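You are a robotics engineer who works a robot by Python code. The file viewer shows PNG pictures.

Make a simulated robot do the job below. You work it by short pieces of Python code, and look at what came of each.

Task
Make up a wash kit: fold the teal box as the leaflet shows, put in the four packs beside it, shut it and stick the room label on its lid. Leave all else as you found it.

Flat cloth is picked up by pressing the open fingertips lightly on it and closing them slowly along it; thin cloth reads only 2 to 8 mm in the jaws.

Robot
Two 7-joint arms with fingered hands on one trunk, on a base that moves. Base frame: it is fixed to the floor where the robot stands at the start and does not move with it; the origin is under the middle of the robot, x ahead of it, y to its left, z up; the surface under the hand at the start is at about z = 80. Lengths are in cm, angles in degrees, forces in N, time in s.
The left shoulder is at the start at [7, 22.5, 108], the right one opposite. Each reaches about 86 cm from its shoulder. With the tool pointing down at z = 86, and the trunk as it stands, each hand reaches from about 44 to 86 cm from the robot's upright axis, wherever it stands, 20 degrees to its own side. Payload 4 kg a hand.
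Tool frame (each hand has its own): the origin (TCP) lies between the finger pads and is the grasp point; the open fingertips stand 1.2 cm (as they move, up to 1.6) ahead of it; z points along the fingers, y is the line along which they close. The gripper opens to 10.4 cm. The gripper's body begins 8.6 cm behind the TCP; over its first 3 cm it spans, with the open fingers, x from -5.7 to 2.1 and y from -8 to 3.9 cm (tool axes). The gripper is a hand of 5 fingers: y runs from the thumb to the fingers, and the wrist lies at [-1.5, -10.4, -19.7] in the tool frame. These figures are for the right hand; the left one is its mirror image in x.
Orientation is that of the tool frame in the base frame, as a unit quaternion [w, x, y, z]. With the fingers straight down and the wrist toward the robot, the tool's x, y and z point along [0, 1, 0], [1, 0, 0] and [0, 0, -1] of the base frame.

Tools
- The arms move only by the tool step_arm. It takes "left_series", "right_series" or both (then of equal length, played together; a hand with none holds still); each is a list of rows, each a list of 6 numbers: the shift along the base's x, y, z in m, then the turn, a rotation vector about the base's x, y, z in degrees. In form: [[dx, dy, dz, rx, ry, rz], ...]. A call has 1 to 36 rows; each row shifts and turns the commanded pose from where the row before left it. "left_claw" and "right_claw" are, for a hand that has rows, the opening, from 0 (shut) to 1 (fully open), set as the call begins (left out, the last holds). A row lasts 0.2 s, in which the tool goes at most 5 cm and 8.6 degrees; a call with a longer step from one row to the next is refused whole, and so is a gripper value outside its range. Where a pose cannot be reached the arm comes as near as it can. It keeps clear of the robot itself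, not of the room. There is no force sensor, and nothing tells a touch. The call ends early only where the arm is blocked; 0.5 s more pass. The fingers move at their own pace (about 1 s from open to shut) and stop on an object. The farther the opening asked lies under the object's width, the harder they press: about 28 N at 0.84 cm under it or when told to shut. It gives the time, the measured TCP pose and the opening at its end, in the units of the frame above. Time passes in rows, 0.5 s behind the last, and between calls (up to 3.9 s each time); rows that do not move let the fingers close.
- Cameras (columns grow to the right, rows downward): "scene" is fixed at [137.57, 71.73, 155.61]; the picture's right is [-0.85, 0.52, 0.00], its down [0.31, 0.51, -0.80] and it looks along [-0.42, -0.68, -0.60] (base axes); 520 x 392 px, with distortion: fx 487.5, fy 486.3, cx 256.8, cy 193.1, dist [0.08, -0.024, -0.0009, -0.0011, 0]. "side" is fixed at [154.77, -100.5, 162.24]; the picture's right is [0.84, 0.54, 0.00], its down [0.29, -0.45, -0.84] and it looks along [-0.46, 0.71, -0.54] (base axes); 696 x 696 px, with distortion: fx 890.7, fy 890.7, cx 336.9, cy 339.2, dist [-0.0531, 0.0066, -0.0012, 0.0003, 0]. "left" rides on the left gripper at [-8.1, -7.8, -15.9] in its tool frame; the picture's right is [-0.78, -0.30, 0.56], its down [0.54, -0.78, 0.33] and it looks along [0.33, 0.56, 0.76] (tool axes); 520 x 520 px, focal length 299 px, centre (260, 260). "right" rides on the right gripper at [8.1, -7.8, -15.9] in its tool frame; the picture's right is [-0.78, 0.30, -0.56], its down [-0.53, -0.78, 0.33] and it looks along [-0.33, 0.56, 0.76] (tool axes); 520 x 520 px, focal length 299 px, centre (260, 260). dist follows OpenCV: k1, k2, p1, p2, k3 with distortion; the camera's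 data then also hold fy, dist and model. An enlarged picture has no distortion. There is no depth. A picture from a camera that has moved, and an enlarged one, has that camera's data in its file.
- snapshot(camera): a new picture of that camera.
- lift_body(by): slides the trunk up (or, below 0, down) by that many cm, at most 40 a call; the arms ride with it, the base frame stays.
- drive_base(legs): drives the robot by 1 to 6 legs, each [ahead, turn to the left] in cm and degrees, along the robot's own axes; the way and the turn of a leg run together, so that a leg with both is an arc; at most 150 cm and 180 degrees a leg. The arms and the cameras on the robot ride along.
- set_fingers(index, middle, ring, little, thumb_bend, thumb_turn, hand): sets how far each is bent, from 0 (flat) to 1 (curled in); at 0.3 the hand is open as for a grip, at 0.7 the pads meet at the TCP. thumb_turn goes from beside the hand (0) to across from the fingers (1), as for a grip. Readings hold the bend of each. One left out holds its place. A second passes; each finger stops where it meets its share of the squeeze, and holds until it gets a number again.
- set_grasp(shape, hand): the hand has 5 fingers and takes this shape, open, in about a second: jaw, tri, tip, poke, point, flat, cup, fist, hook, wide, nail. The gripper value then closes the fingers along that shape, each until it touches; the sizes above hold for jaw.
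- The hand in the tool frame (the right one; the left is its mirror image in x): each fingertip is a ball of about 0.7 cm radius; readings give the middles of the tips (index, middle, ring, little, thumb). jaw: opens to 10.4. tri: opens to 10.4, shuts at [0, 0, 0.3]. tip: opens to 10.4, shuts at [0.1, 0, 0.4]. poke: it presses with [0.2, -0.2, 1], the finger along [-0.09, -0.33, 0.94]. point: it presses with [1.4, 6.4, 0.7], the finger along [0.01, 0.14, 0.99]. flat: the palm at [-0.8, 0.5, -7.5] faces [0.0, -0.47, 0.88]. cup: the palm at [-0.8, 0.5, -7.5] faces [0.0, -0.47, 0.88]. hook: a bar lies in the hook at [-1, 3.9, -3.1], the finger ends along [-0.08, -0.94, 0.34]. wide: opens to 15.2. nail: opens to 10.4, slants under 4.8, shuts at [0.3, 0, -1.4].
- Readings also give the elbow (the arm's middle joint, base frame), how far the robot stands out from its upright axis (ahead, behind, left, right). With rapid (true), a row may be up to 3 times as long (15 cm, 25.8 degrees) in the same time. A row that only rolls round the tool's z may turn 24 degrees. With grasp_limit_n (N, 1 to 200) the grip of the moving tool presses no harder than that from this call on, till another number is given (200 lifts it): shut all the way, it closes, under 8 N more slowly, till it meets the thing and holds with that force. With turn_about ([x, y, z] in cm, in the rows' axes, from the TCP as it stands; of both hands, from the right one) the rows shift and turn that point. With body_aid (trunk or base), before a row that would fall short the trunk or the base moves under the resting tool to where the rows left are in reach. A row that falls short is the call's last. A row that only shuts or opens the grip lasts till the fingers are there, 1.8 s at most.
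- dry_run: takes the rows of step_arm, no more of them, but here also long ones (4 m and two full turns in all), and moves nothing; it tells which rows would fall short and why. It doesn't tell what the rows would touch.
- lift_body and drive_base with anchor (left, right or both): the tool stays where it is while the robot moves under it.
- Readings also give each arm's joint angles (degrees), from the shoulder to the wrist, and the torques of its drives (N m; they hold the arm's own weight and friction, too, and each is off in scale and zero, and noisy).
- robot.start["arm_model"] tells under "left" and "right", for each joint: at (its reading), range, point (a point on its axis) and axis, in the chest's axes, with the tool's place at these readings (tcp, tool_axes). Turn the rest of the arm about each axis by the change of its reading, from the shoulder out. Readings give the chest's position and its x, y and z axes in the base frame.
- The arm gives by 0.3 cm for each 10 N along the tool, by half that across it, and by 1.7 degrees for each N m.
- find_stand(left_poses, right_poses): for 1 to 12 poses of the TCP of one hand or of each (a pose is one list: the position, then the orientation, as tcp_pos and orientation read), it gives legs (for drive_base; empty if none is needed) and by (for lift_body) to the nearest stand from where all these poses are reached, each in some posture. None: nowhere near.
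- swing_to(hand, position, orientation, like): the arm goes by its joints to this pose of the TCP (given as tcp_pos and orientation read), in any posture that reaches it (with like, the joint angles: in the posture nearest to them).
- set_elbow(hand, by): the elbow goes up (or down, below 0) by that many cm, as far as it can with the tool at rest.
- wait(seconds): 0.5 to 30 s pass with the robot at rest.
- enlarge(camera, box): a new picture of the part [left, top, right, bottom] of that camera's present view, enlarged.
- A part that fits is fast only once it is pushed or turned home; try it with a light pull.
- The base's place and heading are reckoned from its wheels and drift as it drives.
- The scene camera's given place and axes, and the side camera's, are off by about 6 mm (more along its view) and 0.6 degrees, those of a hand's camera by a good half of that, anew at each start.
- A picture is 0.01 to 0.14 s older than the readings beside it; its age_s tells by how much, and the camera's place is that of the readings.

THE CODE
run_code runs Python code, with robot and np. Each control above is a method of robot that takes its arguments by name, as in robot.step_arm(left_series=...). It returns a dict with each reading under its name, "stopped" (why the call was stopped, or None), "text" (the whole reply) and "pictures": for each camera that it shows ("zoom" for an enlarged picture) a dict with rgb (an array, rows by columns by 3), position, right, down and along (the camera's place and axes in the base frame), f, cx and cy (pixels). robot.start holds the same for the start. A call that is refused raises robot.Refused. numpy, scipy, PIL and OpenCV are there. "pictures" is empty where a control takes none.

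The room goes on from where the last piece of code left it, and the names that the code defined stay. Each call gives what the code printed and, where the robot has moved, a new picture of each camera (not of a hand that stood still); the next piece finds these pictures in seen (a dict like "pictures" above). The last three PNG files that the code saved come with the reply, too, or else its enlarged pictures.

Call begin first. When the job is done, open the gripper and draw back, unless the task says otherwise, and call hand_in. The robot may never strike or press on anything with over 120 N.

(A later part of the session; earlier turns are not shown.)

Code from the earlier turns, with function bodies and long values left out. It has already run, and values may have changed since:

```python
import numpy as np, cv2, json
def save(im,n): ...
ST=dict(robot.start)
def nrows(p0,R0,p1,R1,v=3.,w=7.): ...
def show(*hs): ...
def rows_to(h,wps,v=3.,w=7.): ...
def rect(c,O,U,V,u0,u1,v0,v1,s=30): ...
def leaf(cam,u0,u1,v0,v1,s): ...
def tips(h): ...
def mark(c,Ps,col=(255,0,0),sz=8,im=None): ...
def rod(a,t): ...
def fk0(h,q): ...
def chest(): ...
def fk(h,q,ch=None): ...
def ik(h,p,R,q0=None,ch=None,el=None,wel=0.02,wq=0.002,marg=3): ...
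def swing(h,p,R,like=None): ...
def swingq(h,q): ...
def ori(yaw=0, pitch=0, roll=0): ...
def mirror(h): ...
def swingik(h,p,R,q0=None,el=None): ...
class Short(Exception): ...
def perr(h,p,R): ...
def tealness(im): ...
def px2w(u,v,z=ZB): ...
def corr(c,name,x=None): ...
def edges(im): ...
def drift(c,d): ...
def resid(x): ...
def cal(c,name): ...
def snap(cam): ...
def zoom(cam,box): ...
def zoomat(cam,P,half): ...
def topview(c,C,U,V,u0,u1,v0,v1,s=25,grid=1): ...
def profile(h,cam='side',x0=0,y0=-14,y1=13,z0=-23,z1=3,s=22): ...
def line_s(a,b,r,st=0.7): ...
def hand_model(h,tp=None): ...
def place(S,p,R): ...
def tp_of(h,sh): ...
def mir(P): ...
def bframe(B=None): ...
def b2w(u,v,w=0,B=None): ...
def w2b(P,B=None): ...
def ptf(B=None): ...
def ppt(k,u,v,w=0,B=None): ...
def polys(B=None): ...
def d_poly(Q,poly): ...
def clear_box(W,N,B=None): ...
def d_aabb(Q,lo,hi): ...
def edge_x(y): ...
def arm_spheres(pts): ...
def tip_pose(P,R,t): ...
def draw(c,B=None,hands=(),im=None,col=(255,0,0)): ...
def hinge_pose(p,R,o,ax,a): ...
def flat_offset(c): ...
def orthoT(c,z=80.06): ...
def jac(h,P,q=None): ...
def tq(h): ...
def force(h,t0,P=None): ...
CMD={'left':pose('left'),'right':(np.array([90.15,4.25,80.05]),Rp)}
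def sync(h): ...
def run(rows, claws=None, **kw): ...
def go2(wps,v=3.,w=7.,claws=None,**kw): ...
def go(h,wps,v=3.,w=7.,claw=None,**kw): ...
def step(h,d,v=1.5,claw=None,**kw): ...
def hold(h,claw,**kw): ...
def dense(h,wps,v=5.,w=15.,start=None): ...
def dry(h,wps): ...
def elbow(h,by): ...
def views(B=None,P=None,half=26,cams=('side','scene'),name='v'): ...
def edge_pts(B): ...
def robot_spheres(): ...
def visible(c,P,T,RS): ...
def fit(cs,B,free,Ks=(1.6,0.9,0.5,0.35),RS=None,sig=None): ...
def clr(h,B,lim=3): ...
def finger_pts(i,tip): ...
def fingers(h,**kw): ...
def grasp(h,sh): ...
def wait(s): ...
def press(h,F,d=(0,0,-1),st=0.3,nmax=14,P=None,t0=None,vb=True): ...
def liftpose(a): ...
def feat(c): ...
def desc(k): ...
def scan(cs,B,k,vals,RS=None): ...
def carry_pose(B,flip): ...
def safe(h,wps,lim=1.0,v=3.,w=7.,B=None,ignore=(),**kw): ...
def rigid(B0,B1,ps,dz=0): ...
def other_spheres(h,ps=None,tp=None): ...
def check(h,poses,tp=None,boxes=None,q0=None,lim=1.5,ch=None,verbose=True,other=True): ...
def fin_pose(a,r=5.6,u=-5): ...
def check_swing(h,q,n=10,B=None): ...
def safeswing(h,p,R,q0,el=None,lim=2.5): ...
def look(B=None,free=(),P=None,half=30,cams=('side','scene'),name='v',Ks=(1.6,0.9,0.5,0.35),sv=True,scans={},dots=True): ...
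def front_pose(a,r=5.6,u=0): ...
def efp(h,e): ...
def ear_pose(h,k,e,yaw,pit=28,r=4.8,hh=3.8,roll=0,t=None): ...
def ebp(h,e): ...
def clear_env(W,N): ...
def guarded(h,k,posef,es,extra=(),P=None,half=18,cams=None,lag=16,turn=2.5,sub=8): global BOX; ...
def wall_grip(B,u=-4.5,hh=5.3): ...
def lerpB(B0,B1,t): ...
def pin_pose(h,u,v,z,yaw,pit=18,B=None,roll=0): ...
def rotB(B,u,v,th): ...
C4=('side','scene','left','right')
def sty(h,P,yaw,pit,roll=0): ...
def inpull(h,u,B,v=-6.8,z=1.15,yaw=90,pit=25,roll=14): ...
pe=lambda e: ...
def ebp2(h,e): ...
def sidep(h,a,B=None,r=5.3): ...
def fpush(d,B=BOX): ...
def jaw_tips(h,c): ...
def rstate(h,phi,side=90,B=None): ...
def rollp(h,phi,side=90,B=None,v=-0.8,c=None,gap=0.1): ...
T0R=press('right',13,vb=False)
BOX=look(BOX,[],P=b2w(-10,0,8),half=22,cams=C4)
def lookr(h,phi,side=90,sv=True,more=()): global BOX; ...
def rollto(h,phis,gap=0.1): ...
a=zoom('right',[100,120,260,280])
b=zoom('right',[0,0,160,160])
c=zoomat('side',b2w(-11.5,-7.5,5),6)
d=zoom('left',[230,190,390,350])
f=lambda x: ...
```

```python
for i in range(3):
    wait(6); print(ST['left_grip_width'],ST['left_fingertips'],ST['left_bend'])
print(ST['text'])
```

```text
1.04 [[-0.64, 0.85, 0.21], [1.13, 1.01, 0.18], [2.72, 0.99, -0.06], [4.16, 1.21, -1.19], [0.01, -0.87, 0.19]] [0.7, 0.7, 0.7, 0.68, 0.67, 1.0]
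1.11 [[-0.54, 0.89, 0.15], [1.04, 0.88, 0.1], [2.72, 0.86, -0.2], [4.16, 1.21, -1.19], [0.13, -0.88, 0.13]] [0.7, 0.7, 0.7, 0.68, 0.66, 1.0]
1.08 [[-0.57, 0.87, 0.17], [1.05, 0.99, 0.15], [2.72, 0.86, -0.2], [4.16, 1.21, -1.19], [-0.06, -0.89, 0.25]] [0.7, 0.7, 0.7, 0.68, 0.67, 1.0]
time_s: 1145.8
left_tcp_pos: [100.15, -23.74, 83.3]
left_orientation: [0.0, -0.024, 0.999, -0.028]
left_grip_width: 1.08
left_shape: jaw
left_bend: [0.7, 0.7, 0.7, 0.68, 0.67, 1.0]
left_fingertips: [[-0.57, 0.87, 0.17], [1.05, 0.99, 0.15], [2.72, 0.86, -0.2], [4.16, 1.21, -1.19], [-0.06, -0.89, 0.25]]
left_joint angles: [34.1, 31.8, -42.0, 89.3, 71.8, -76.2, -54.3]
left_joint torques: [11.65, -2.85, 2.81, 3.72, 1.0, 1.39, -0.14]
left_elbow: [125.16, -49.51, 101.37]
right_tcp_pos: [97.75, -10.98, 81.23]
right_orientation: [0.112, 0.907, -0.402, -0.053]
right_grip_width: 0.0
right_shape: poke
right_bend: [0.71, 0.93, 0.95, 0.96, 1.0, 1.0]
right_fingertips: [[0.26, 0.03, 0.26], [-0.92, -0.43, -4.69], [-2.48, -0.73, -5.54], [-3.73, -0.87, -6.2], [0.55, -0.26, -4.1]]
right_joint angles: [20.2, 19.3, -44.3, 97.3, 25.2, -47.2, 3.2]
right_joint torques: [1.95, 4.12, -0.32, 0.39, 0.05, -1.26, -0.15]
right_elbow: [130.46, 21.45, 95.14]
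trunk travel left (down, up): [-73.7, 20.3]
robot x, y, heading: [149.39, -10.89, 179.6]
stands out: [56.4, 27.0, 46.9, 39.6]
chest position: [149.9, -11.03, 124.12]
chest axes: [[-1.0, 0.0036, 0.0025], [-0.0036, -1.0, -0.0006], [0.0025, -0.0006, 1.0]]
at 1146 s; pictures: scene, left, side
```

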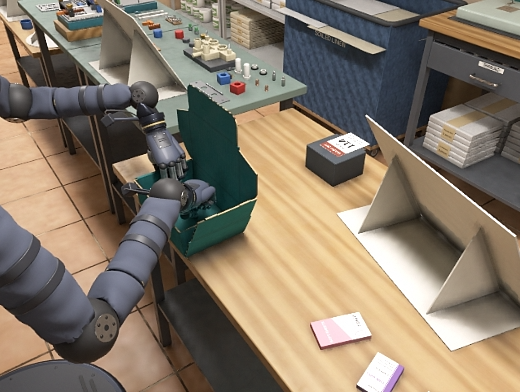

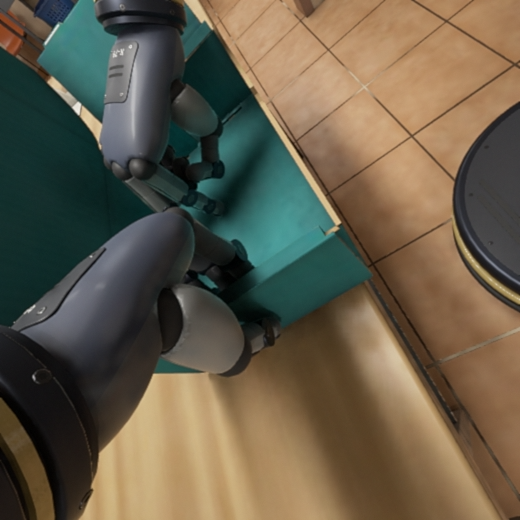

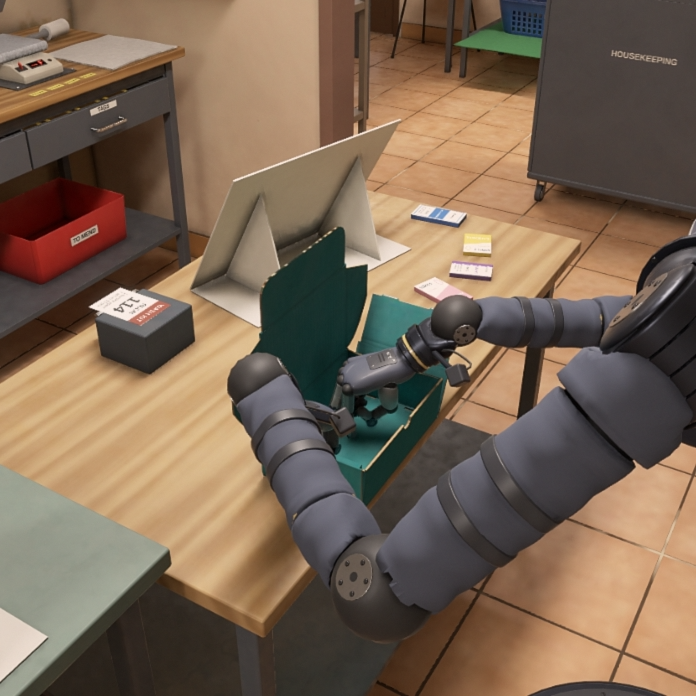

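```python
a=zoom('right',[100,110,260,270])
hold('left',0.3); hold('left',0.45); wait(1)
b=zoom('right',[100,110,260,270]); c=zoom('right',[0,0,260,260]); d=zoom('left',[200,170,400,370])
f=lambda x: cv2.resize((255*(x['rgb']/255.)**0.7).astype(np.uint8),(480,480))
save(np.hstack([f(a),f(b),f(c),f(d)]),'z')
```

```text
at 1150 s; pictures: scene, left, side, z.png
```

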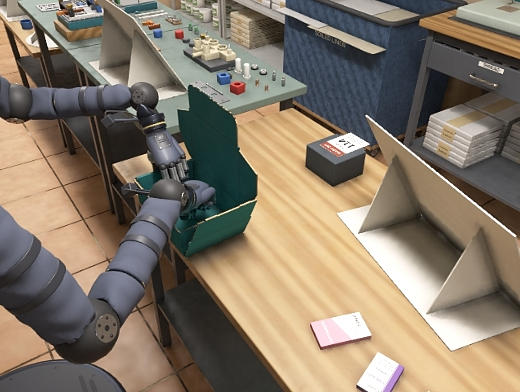

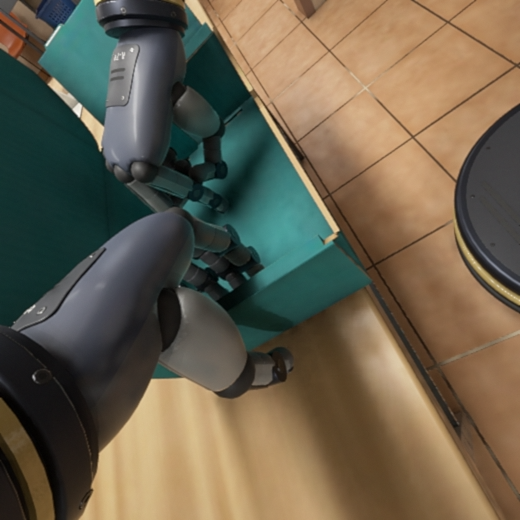

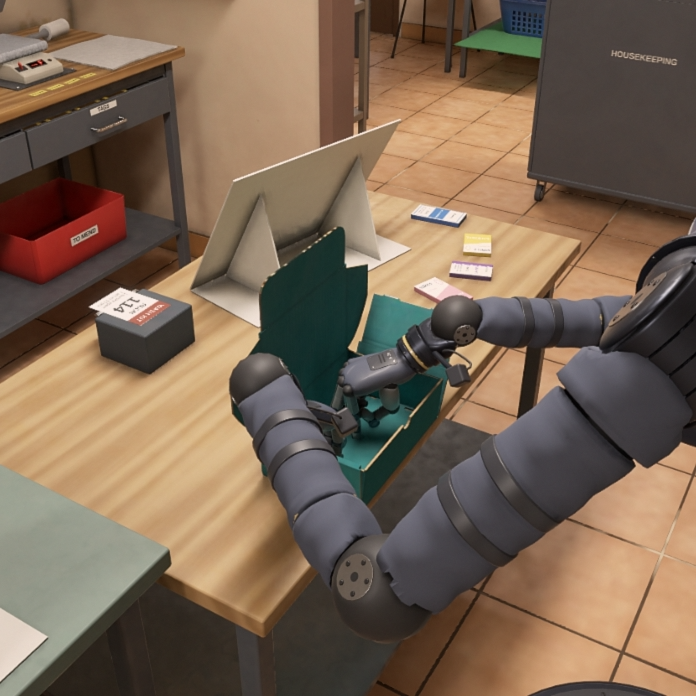

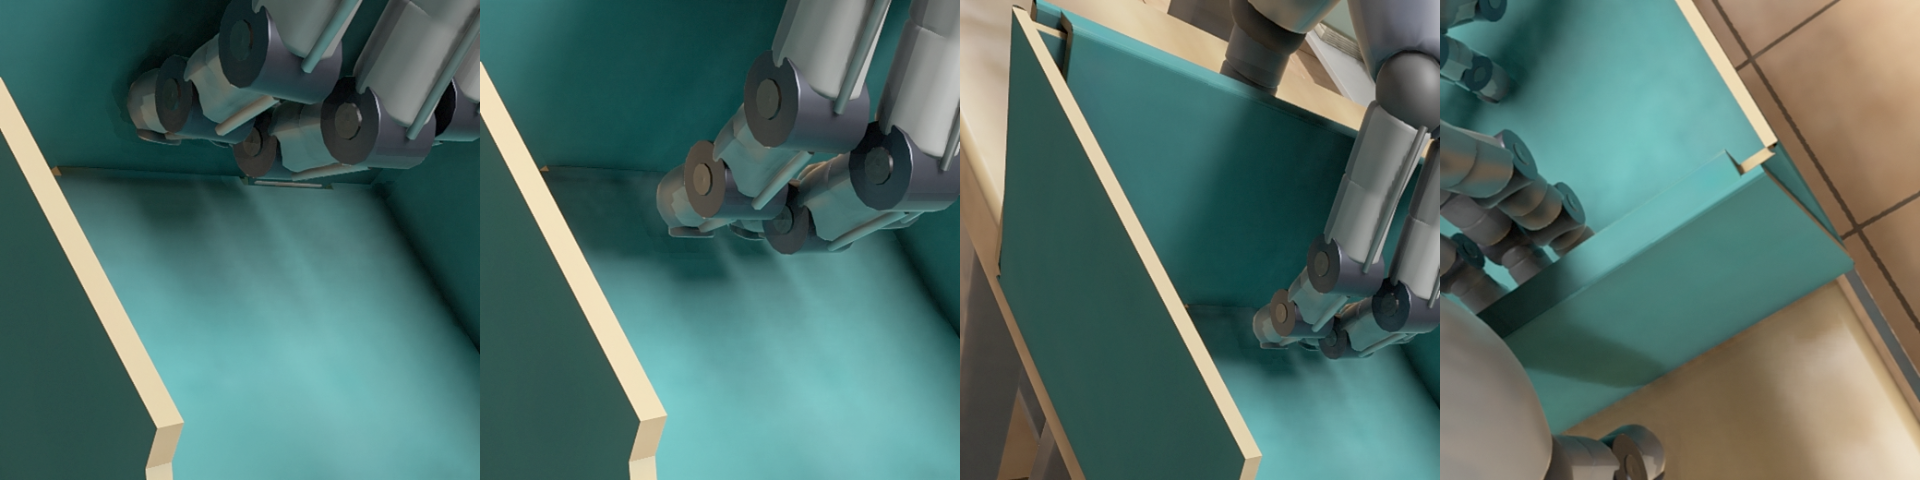

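```python
BOX.update(sideM=90,topM=90,inM=90,efM=90,ebM=90)
step('left',[0,0,9],v=1.5)
p,R=CMD['left']; safe('left',[(p+[4,-10,3],ori(-70,15))])
BOX=look(BOX,['x','y','th','back','lid','front','sideM','sideP'],half=26,cams=C4,Ks=(.9,.5,.35))
a=zoom('right',[100,110,260,270]); b=zoomat('scene',b2w(-11.4,0,2),9)
f=lambda x: cv2.resize((255*(x['rgb']/255.)**0.7).astype(np.uint8),None,fx=640/x['rgb'].shape[0],fy=640/x['rgb'].shape[0])
save(np.hstack([f(a),f(b)]),'z')
```

```text
fit {'x': 98.15, 'y': -12.19, 'th': 181.94, 'back': 89.8, 'lid': 0.6, 'front': 84.0, 'sideM': 85.9, 'sideP': 64.8} n {'back': 19, 'lid': 0, 'front': 108, 'sideM': 56, 'sideP': 21} med 0.059
at 1155 s; pictures: scene, left, side, v.png, z.png
```

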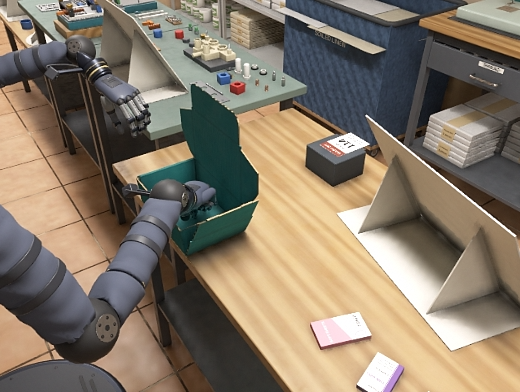

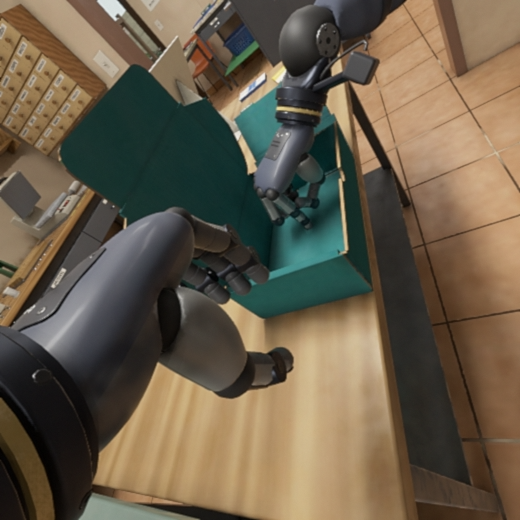

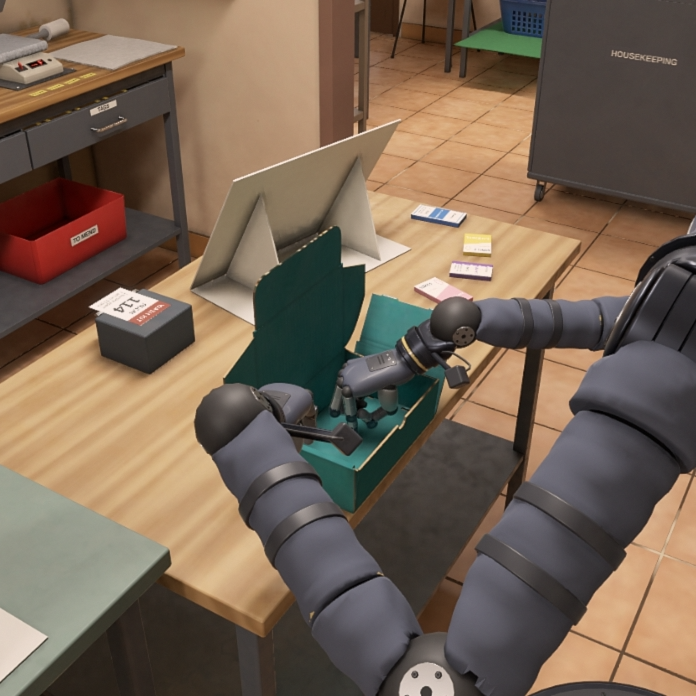

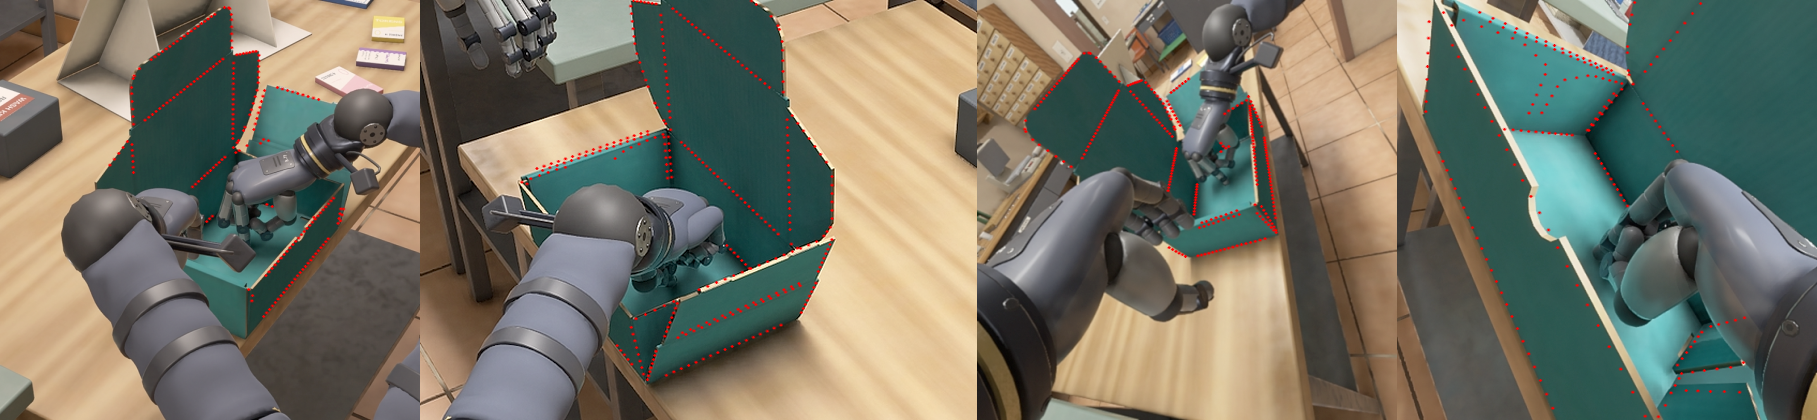

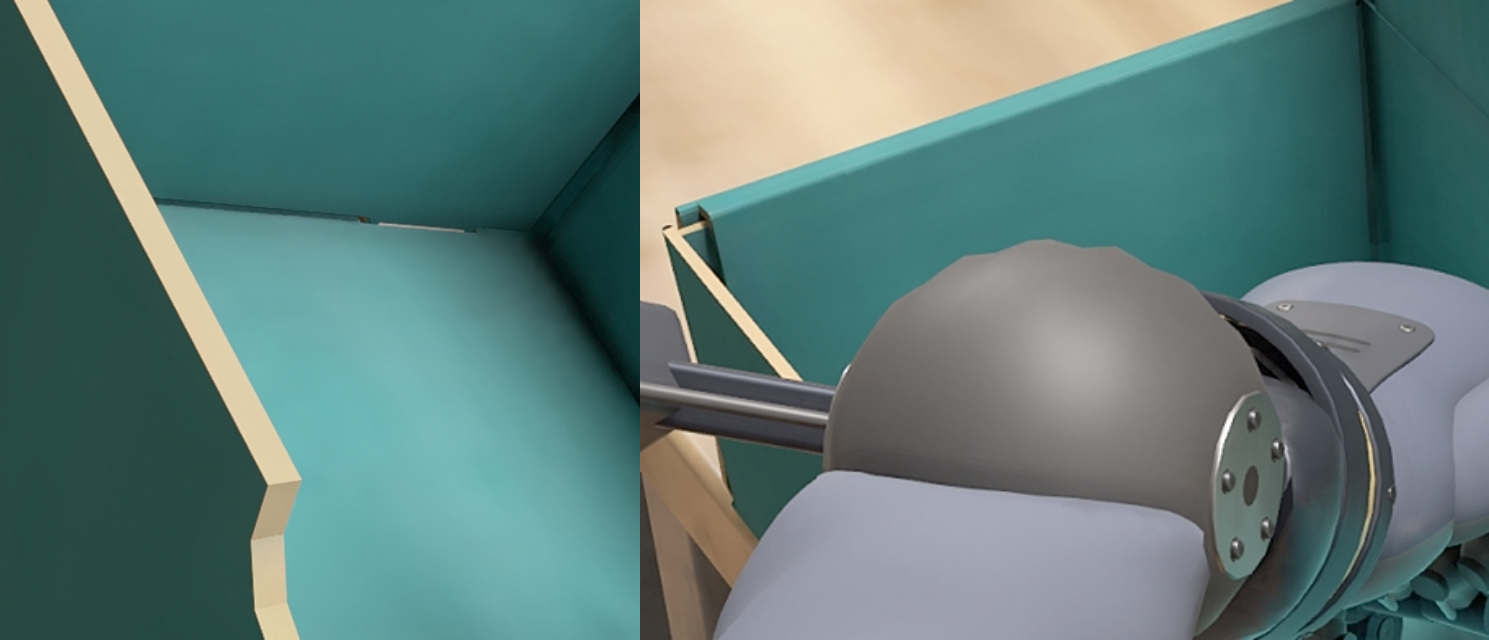

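```python
BOX.update(sideM=89)
step('right',[0,0,2.5],v=1)
safe('right',[pin_pose('right',1,0,99,46,10),(np.array([106,8,100.]),ori(62,15)),(np.array([104,17,94.]),ori(78,35))],lim=0.8)
grasp('right','jaw'); grasp('left','poke'); show()
safe('left',[pin_pose('left',-1.5,0,94,-76,17),pin_pose('left',-1.5,0,82.2,-76,17)],ignore=('base','table'))
go('left',[pin_pose('left',-1.5,0,81.35,-76,17)],v=1)
T0L=press('left',14,vb=False); print(force('left',T0L),tips('left')[0])
BOX=look(BOX,['x','y','th','back','lid','front','sideP','efP','ebP'],half=26,cams=C4,Ks=(.9,.5,.35))
q=None
for ph,sd in [(0,54),(0,65),(22,84),(50,90),(90,90),(130,90),(180,90)]:
    ps,c,pit=rollp('right',ph,sd)
    r=check('right',[ps],tp=jaw_tips('right',c),boxes=[rstate('right',ph,max(sd,65))],q0=q,verbose=False)[0]; q=r[0]
    print(ph,sd,ps[0].round(1),'c %.2f pit %.0f ik %.1f'%(c,pit,r[1]),q.round(),{k:x for k,x in r[2].items() if x[0]<1.5})
```

```text
left [104.08 -33.5   95.17] z [-0.09  0.24 -0.97] y [-0.33  0.91  0.26] w 0.0 J [12.9, 54.0, -13.4, 110.8, 94.4, -66.3, -48.3] el [136.32, -59.96, 105.04]
right [104.3   16.88  94.07] z [-0.13 -0.56 -0.82] y [-0.16 -0.8   0.58] w 10.32 J [7.0, 46.3, -0.4, 90.7, 116.8, -80.3, -79.7] el [138.08, 35.4, 102.03]
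[ 1.77  0.6  14.82] [ 98.1  -13.53  80.89]
fit {'x': 98.17, 'y': -12.28, 'th': 181.84, 'back': 89.6, 'lid': 0.9, 'front': 84.2, 'sideP': 64.2, 'efP': 95.6, 'ebP': 94.0} n {'back': 14, 'lid': 0, 'front': 134, 'sideP': 34, 'efP': 46, 'ebP': 38} med 0.052
0 54 [98.2 11.1 87.5] c 0.62 pit 52 ik 0.0 [  33.   26.  -12.   43.  115. -103. -104.] {}
0 65 [98.3  9.  88.9] c 0.62 pit 52 ik 0.0 [  30.   26.  -11.   51.  115. -100.  -99.] {'inP': (-0.52, 'middle2')}
22 84 [98.5  3.  90.8] c 0.62 pit 45 ik 0.0 [ 27.  24. -14.  68. 109. -89. -88.] {'inP': (0.01, 'middle3')}
50 90 [98.6 -0.5 89.8] c 0.62 pit 40 ik 0.0 [ 27.  22. -17.  73. 104. -85. -85.] {'inP': (0.01, 'middle3')}
90 90 [98.6 -2.1 86.9] c 0.62 pit 35 ik 0.0 [ 27.  21. -21.  73.  99. -81. -84.] {'ebP': (1.49, 'thumb3'), 'efP': (1.27, 'thumb3'), 'sideP': (0.2, 'thumb3'), 'inP': (0.01, 'middle3')}
130 90 [98.6 -2.  85. ] c 0.44 pit 12 ik 0.0 [ 31.  23. -30.  81.  79. -80. -68.] {'ebP': (1.45, 'thumb3'), 'efP': (1.22, 'thumb3'), 'sideP': (0.16, 'thumb3'), 'inP': (0.02, 'middle3')}
180 90 [98.6 -0.4 83.1] c 0.10 pit -3 ik 0.0 [ 35.  23. -37.  83.  67. -83. -61.] {'ebP': (-0.12, 'middle3'), 'efP': (-0.32, 'index3'), 'sideP': (0.14, 'thumb3'), 'inP': (0.03, 'middle3')}
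at 1169 s; pictures: scene, right, left, side, v.png
```

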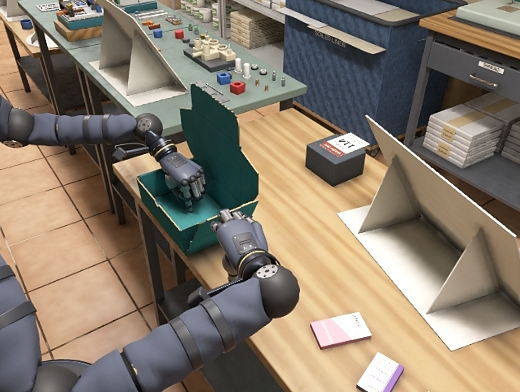

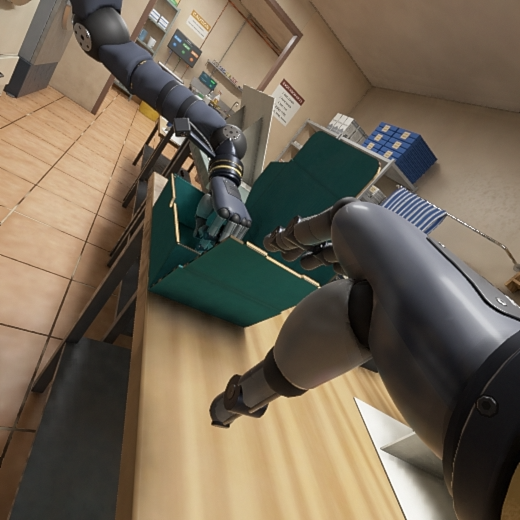

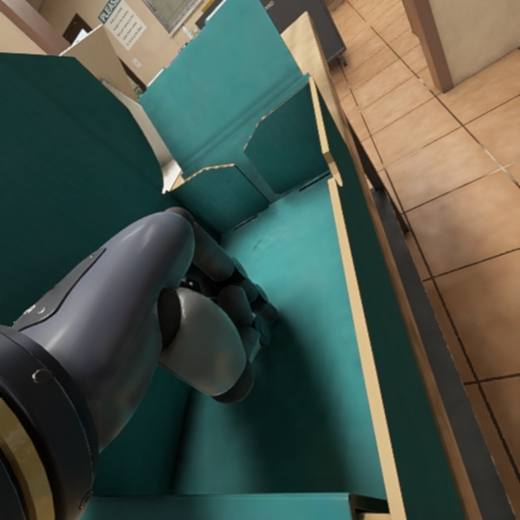

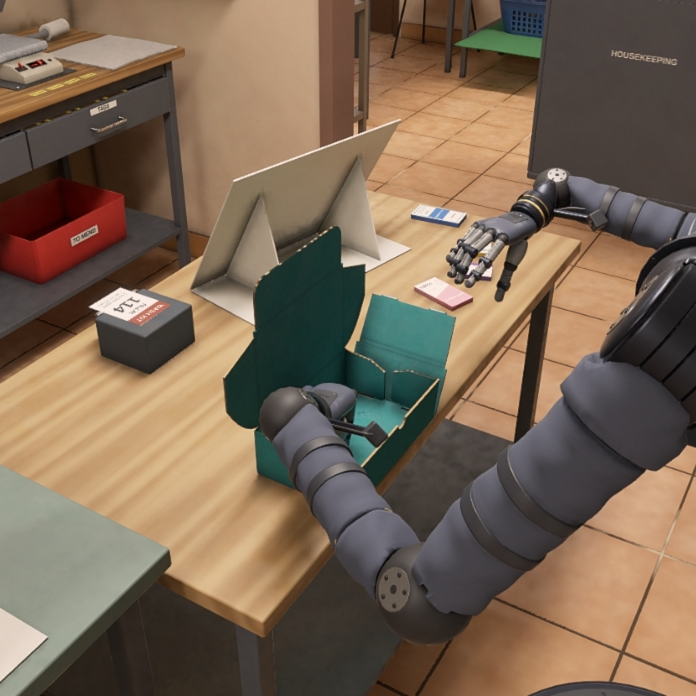

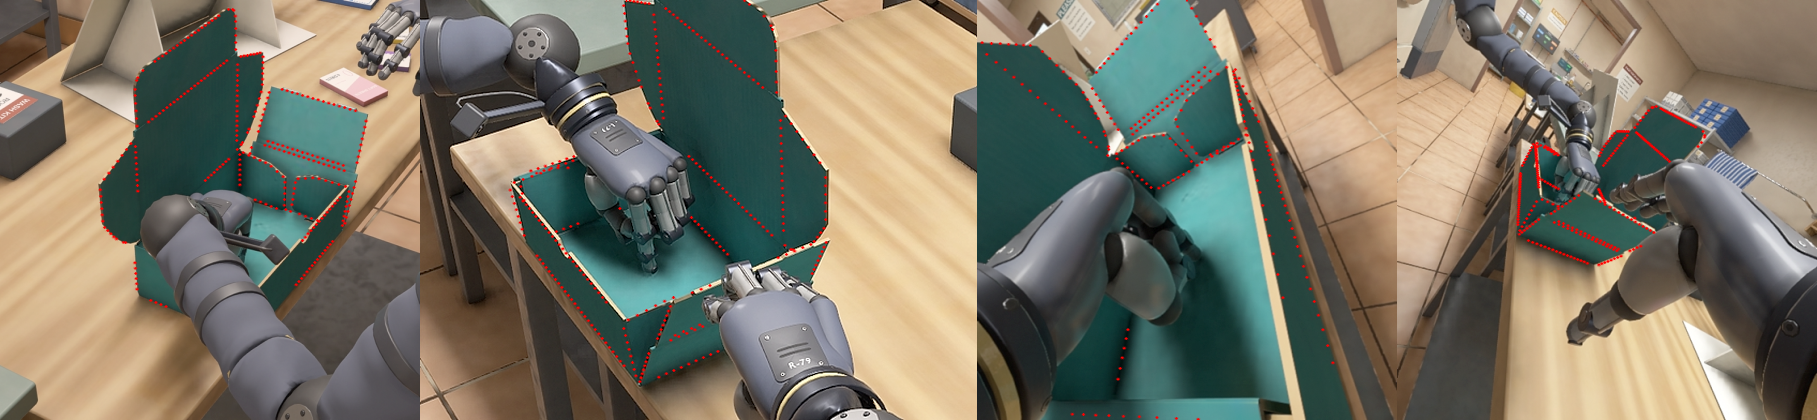

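```python
ps,c,pit=rollp('right',0,54); hold('right',c)
safe('right',[(ps[0]+[2,3,2],ps[1]),ps],lim=0.5)
go('right',[rollp('right',*a)[0] for a in ((0,65),(10,75),(22,84),(35,90))],v=1,w=4)
lookr('right',35,89,sv=False)
go('right',[rollp('right',a)[0] for a in (45,55,65,75)],v=1,w=4)
lookr('right',75)
```

```text
scan inP 17.5 11.2 next 7.8
fit {'x': 98.13, 'y': -12.58, 'th': 182.69, 'sideP': 91.1, 'inP': 12.0} n {'sideP': 13, 'inP': 86} med 0.055
   side 91.1 phi 29.5 tips [-1.07, 3.92, 0.35] [0.0, -4.03, 0.35]
scan inP 35.5 16.3 next 6.0
fit {'x': 98.15, 'y': -12.67, 'th': 182.44, 'sideP': 91.6, 'inP': 33.6} n {'sideP': 44, 'inP': 69} med 0.07
   side 91.6 phi 71.1 tips [-1.07, 3.92, 0.35] [0.0, -4.03, 0.35]
at 1178 s; pictures: scene, right, side, v.png
```

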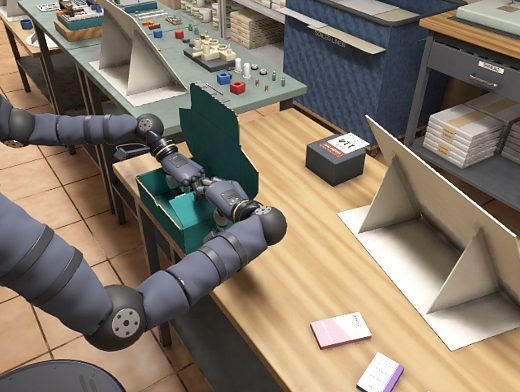

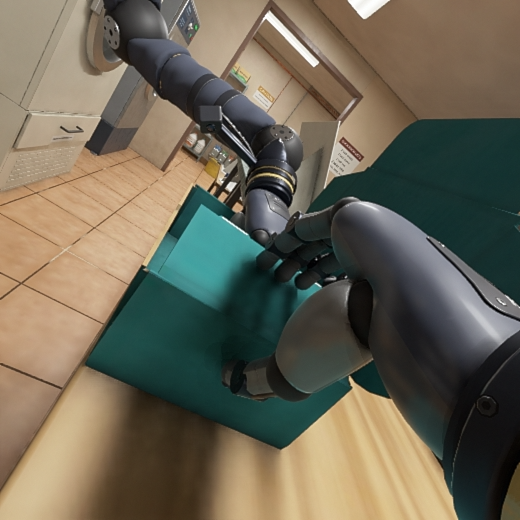

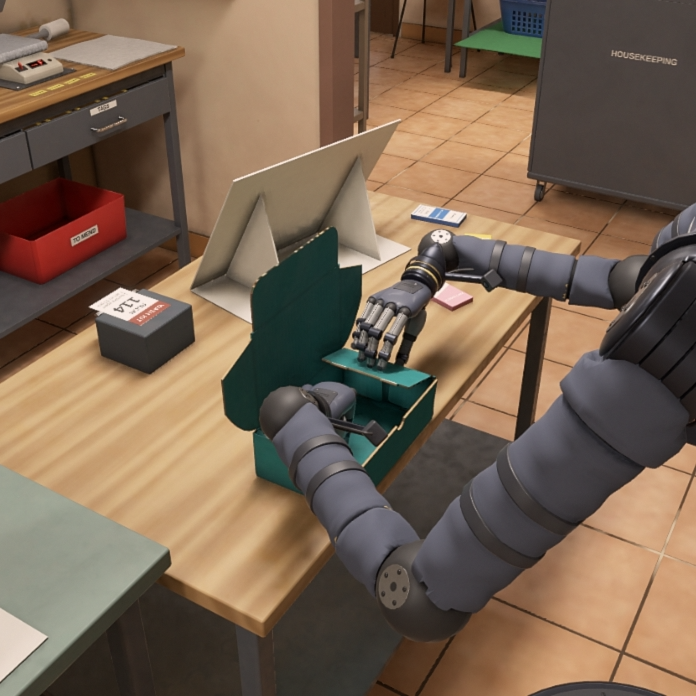

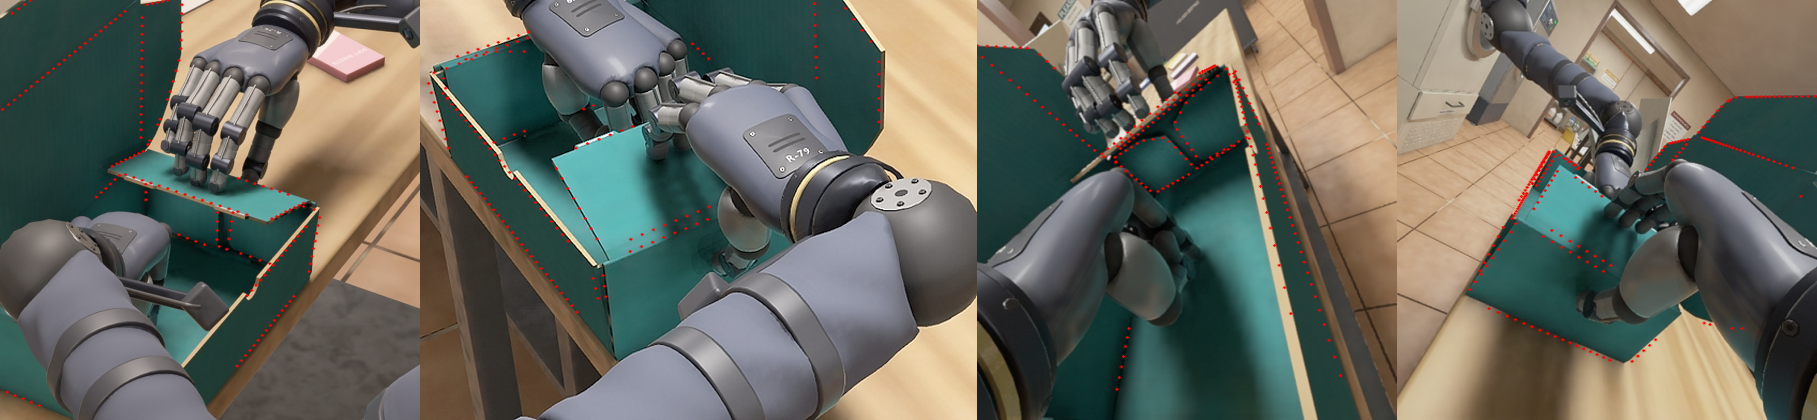

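```python
B_=dict(BOX)
rollto('right',[90,105,120])
lookr('right',120,sv=False,more=('front',))
BOX.update({k:(BOX[k]+B_[k])/2 for k in('x','y','th')}); B_=dict(BOX)
wait(4)
rollto('right',[133,146])
lookr('right',146,more=('front',))
```

```text
scan inP 64.0 12.2 next 11.7
fit {'x': 98.31, 'y': -13.2, 'th': 182.46, 'sideP': 89.6, 'inP': 59.1, 'front': 85.2} n {'sideP': 15, 'inP': 44, 'front': 129} med 0.067
   side 89.6 phi 119.1 tips [-1.11, 3.38, 0.4] [-0.03, -3.29, 0.26]
scan inP 67.0 11.2 next 10.9
fit {'x': 98.3, 'y': -13.27, 'th': 182.46, 'sideP': 90.0, 'inP': 67.8, 'front': 85.2} n {'sideP': 27, 'inP': 37, 'front': 123} med 0.064
   side 90.0 phi 140.8 tips [-1.09, 2.64, 0.43] [0.02, -2.16, 0.15]
at 1192 s; pictures: scene, right, side, v.png
```

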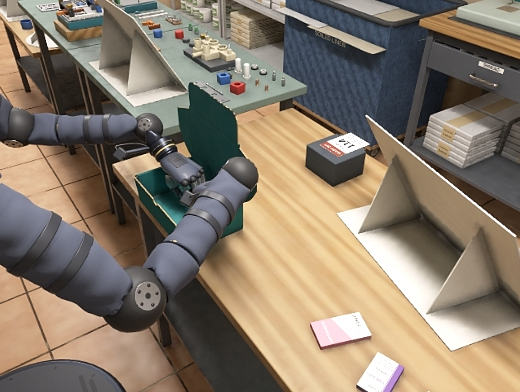

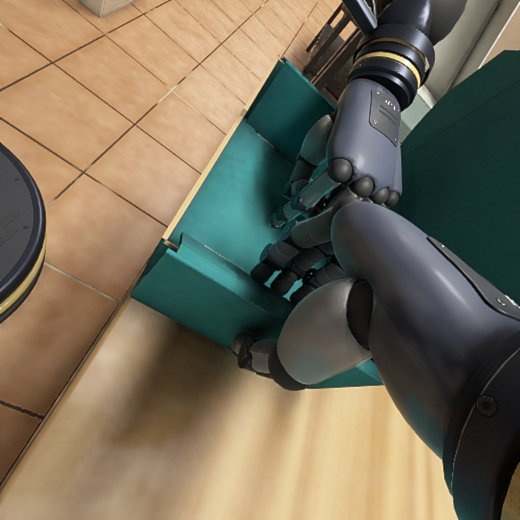

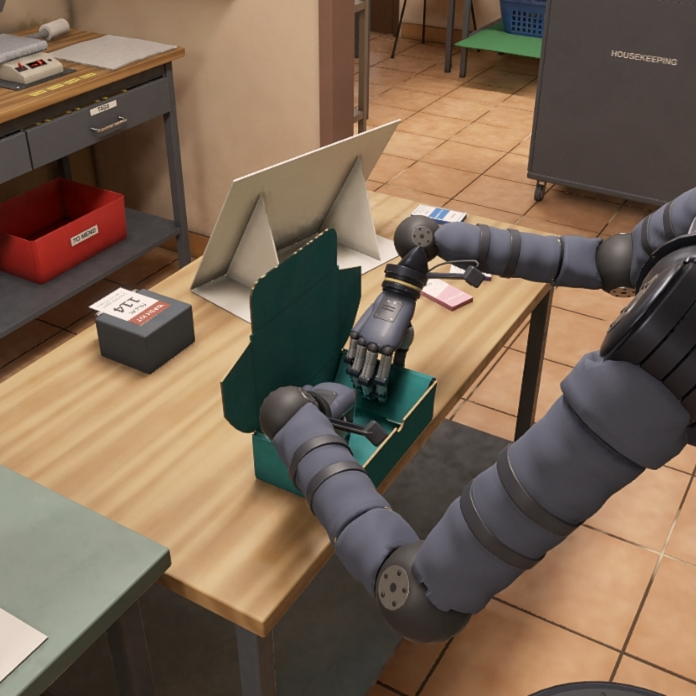

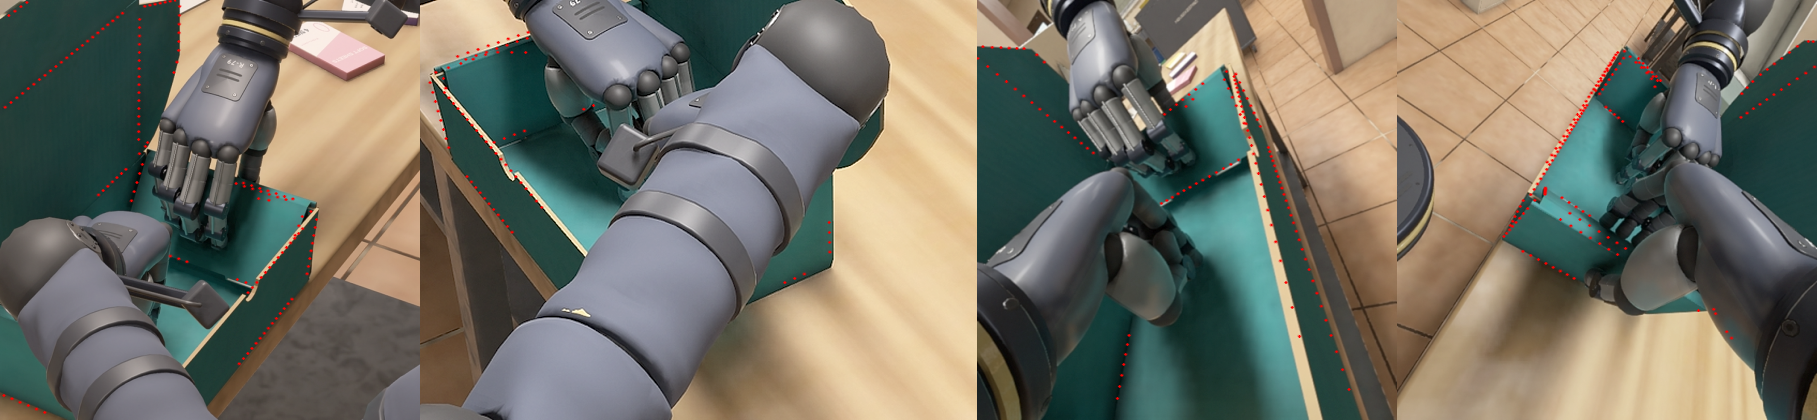

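```python
rollto('right',[158,169,180],gap=0.2); print(ST['right_grip_width'],ST['right_fingertips'])
hold('right',0.0)
for i in range(6):
    wait(3); print(ST['right_grip_width'],ST['right_fingertips'][1],ST['right_fingertips'][4])
a=zoom('left',[260,130,380,250]); b=zoomat('side',b2w(11.4,0,2),9)
save(np.hstack([f(a),f(b)]),'z')
```

```text
2.16 [[0.71, 1.82, 0.33], [-1.1, 1.95, 0.37], [-2.82, 1.78, -0.05], [-4.35, 1.72, -1.25], [0.02, -1.41, 0.25]]
1.9 [-1.08, 1.55, 0.38] [0.06, -1.22, 0.12]
1.79 [-1.11, 1.47, 0.18] [0.0, -1.11, 0.11]
1.71 [-1.1, 1.41, 0.21] [0.0, -0.85, -0.01]
1.26 [-1.22, 1.22, 0.3] [-0.01, -0.69, 0.1]
1.17 [-1.05, 1.22, 0.31] [-0.01, -0.69, 0.1]
1.1 [-1.05, 1.22, 0.31] [-0.01, -0.69, 0.1]
at 1215 s; pictures: scene, right, side, z.png
```

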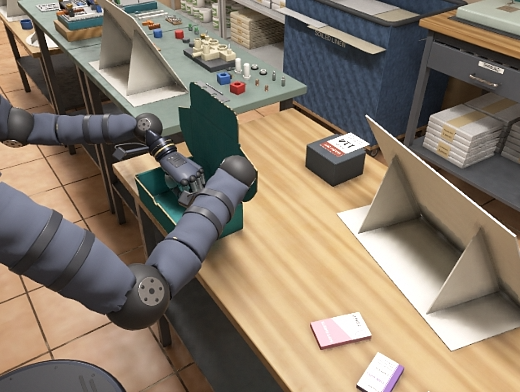

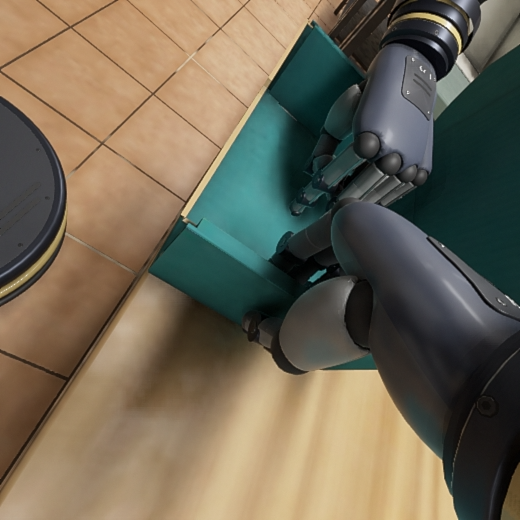

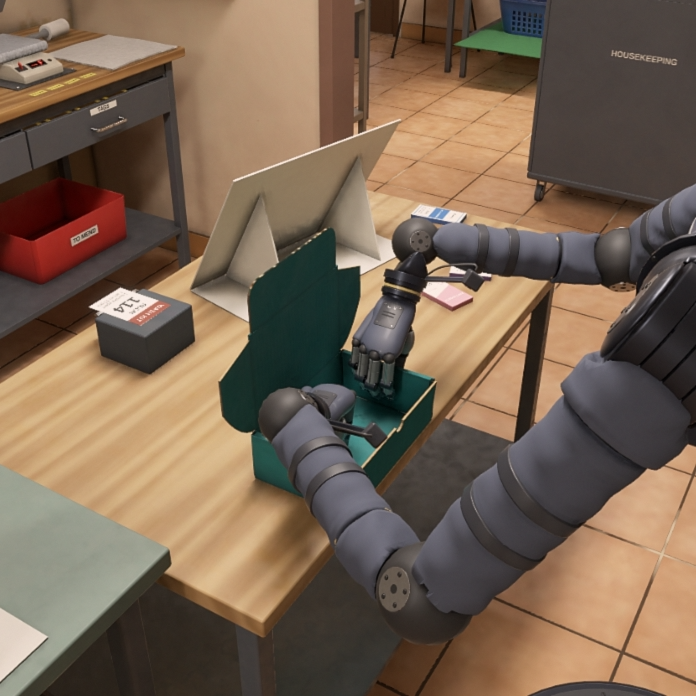

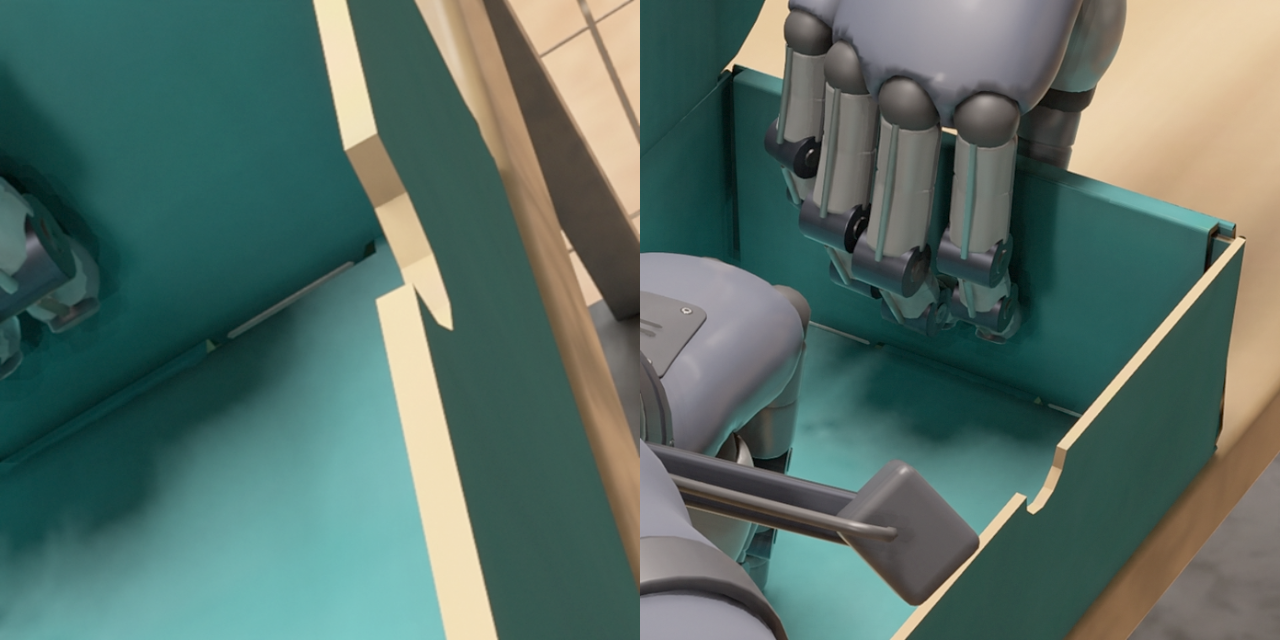

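```python
wait(8); print(ST['right_grip_width'])
hold('right',0.3); hold('right',0.45); wait(1)
a=zoom('left',[260,130,380,250])
BOX.update(sideP=89,topP=90,inP=90,efP=90,ebP=90)
step('right',[0,0,9],v=1.5)
p,R=CMD['right']; safe('right',[(p+[4,14,3],ori(60,12))])
step('left',[0,0,2.5],v=1)
safe('left',[pin_pose('left',-1.5,0,94,-76,17),(np.array([104,-30,96.]),ori(-55,15))],lim=0.8)
BOX=look(BOX,['x','y','th','back','lid','front','sideM','sideP'],half=26,cams=C4,Ks=(.9,.5,.35))
b=zoomat('side',b2w(11.4,0,2),9); c=zoomat('scene',b2w(-11.4,0,2),9)
g=lambda x: cv2.resize((255*(x['rgb']/255.)**0.7).astype(np.uint8),None,fx=560/x['rgb'].shape[0],fy=560/x['rgb'].shape[0])
save(np.hstack([g(a),g(b),g(c)]),'z')
```

```text
1.1
fit {'x': 98.26, 'y': -13.29, 'th': 182.61, 'back': 89.4, 'lid': 0.1, 'front': 83.9, 'sideM': 90.0, 'sideP': 89.7} n {'back': 27, 'lid': 0, 'front': 115, 'sideM': 60, 'sideP': 67} med 0.069
at 1234 s; pictures: scene, right, left, side, v.png, z.png
```

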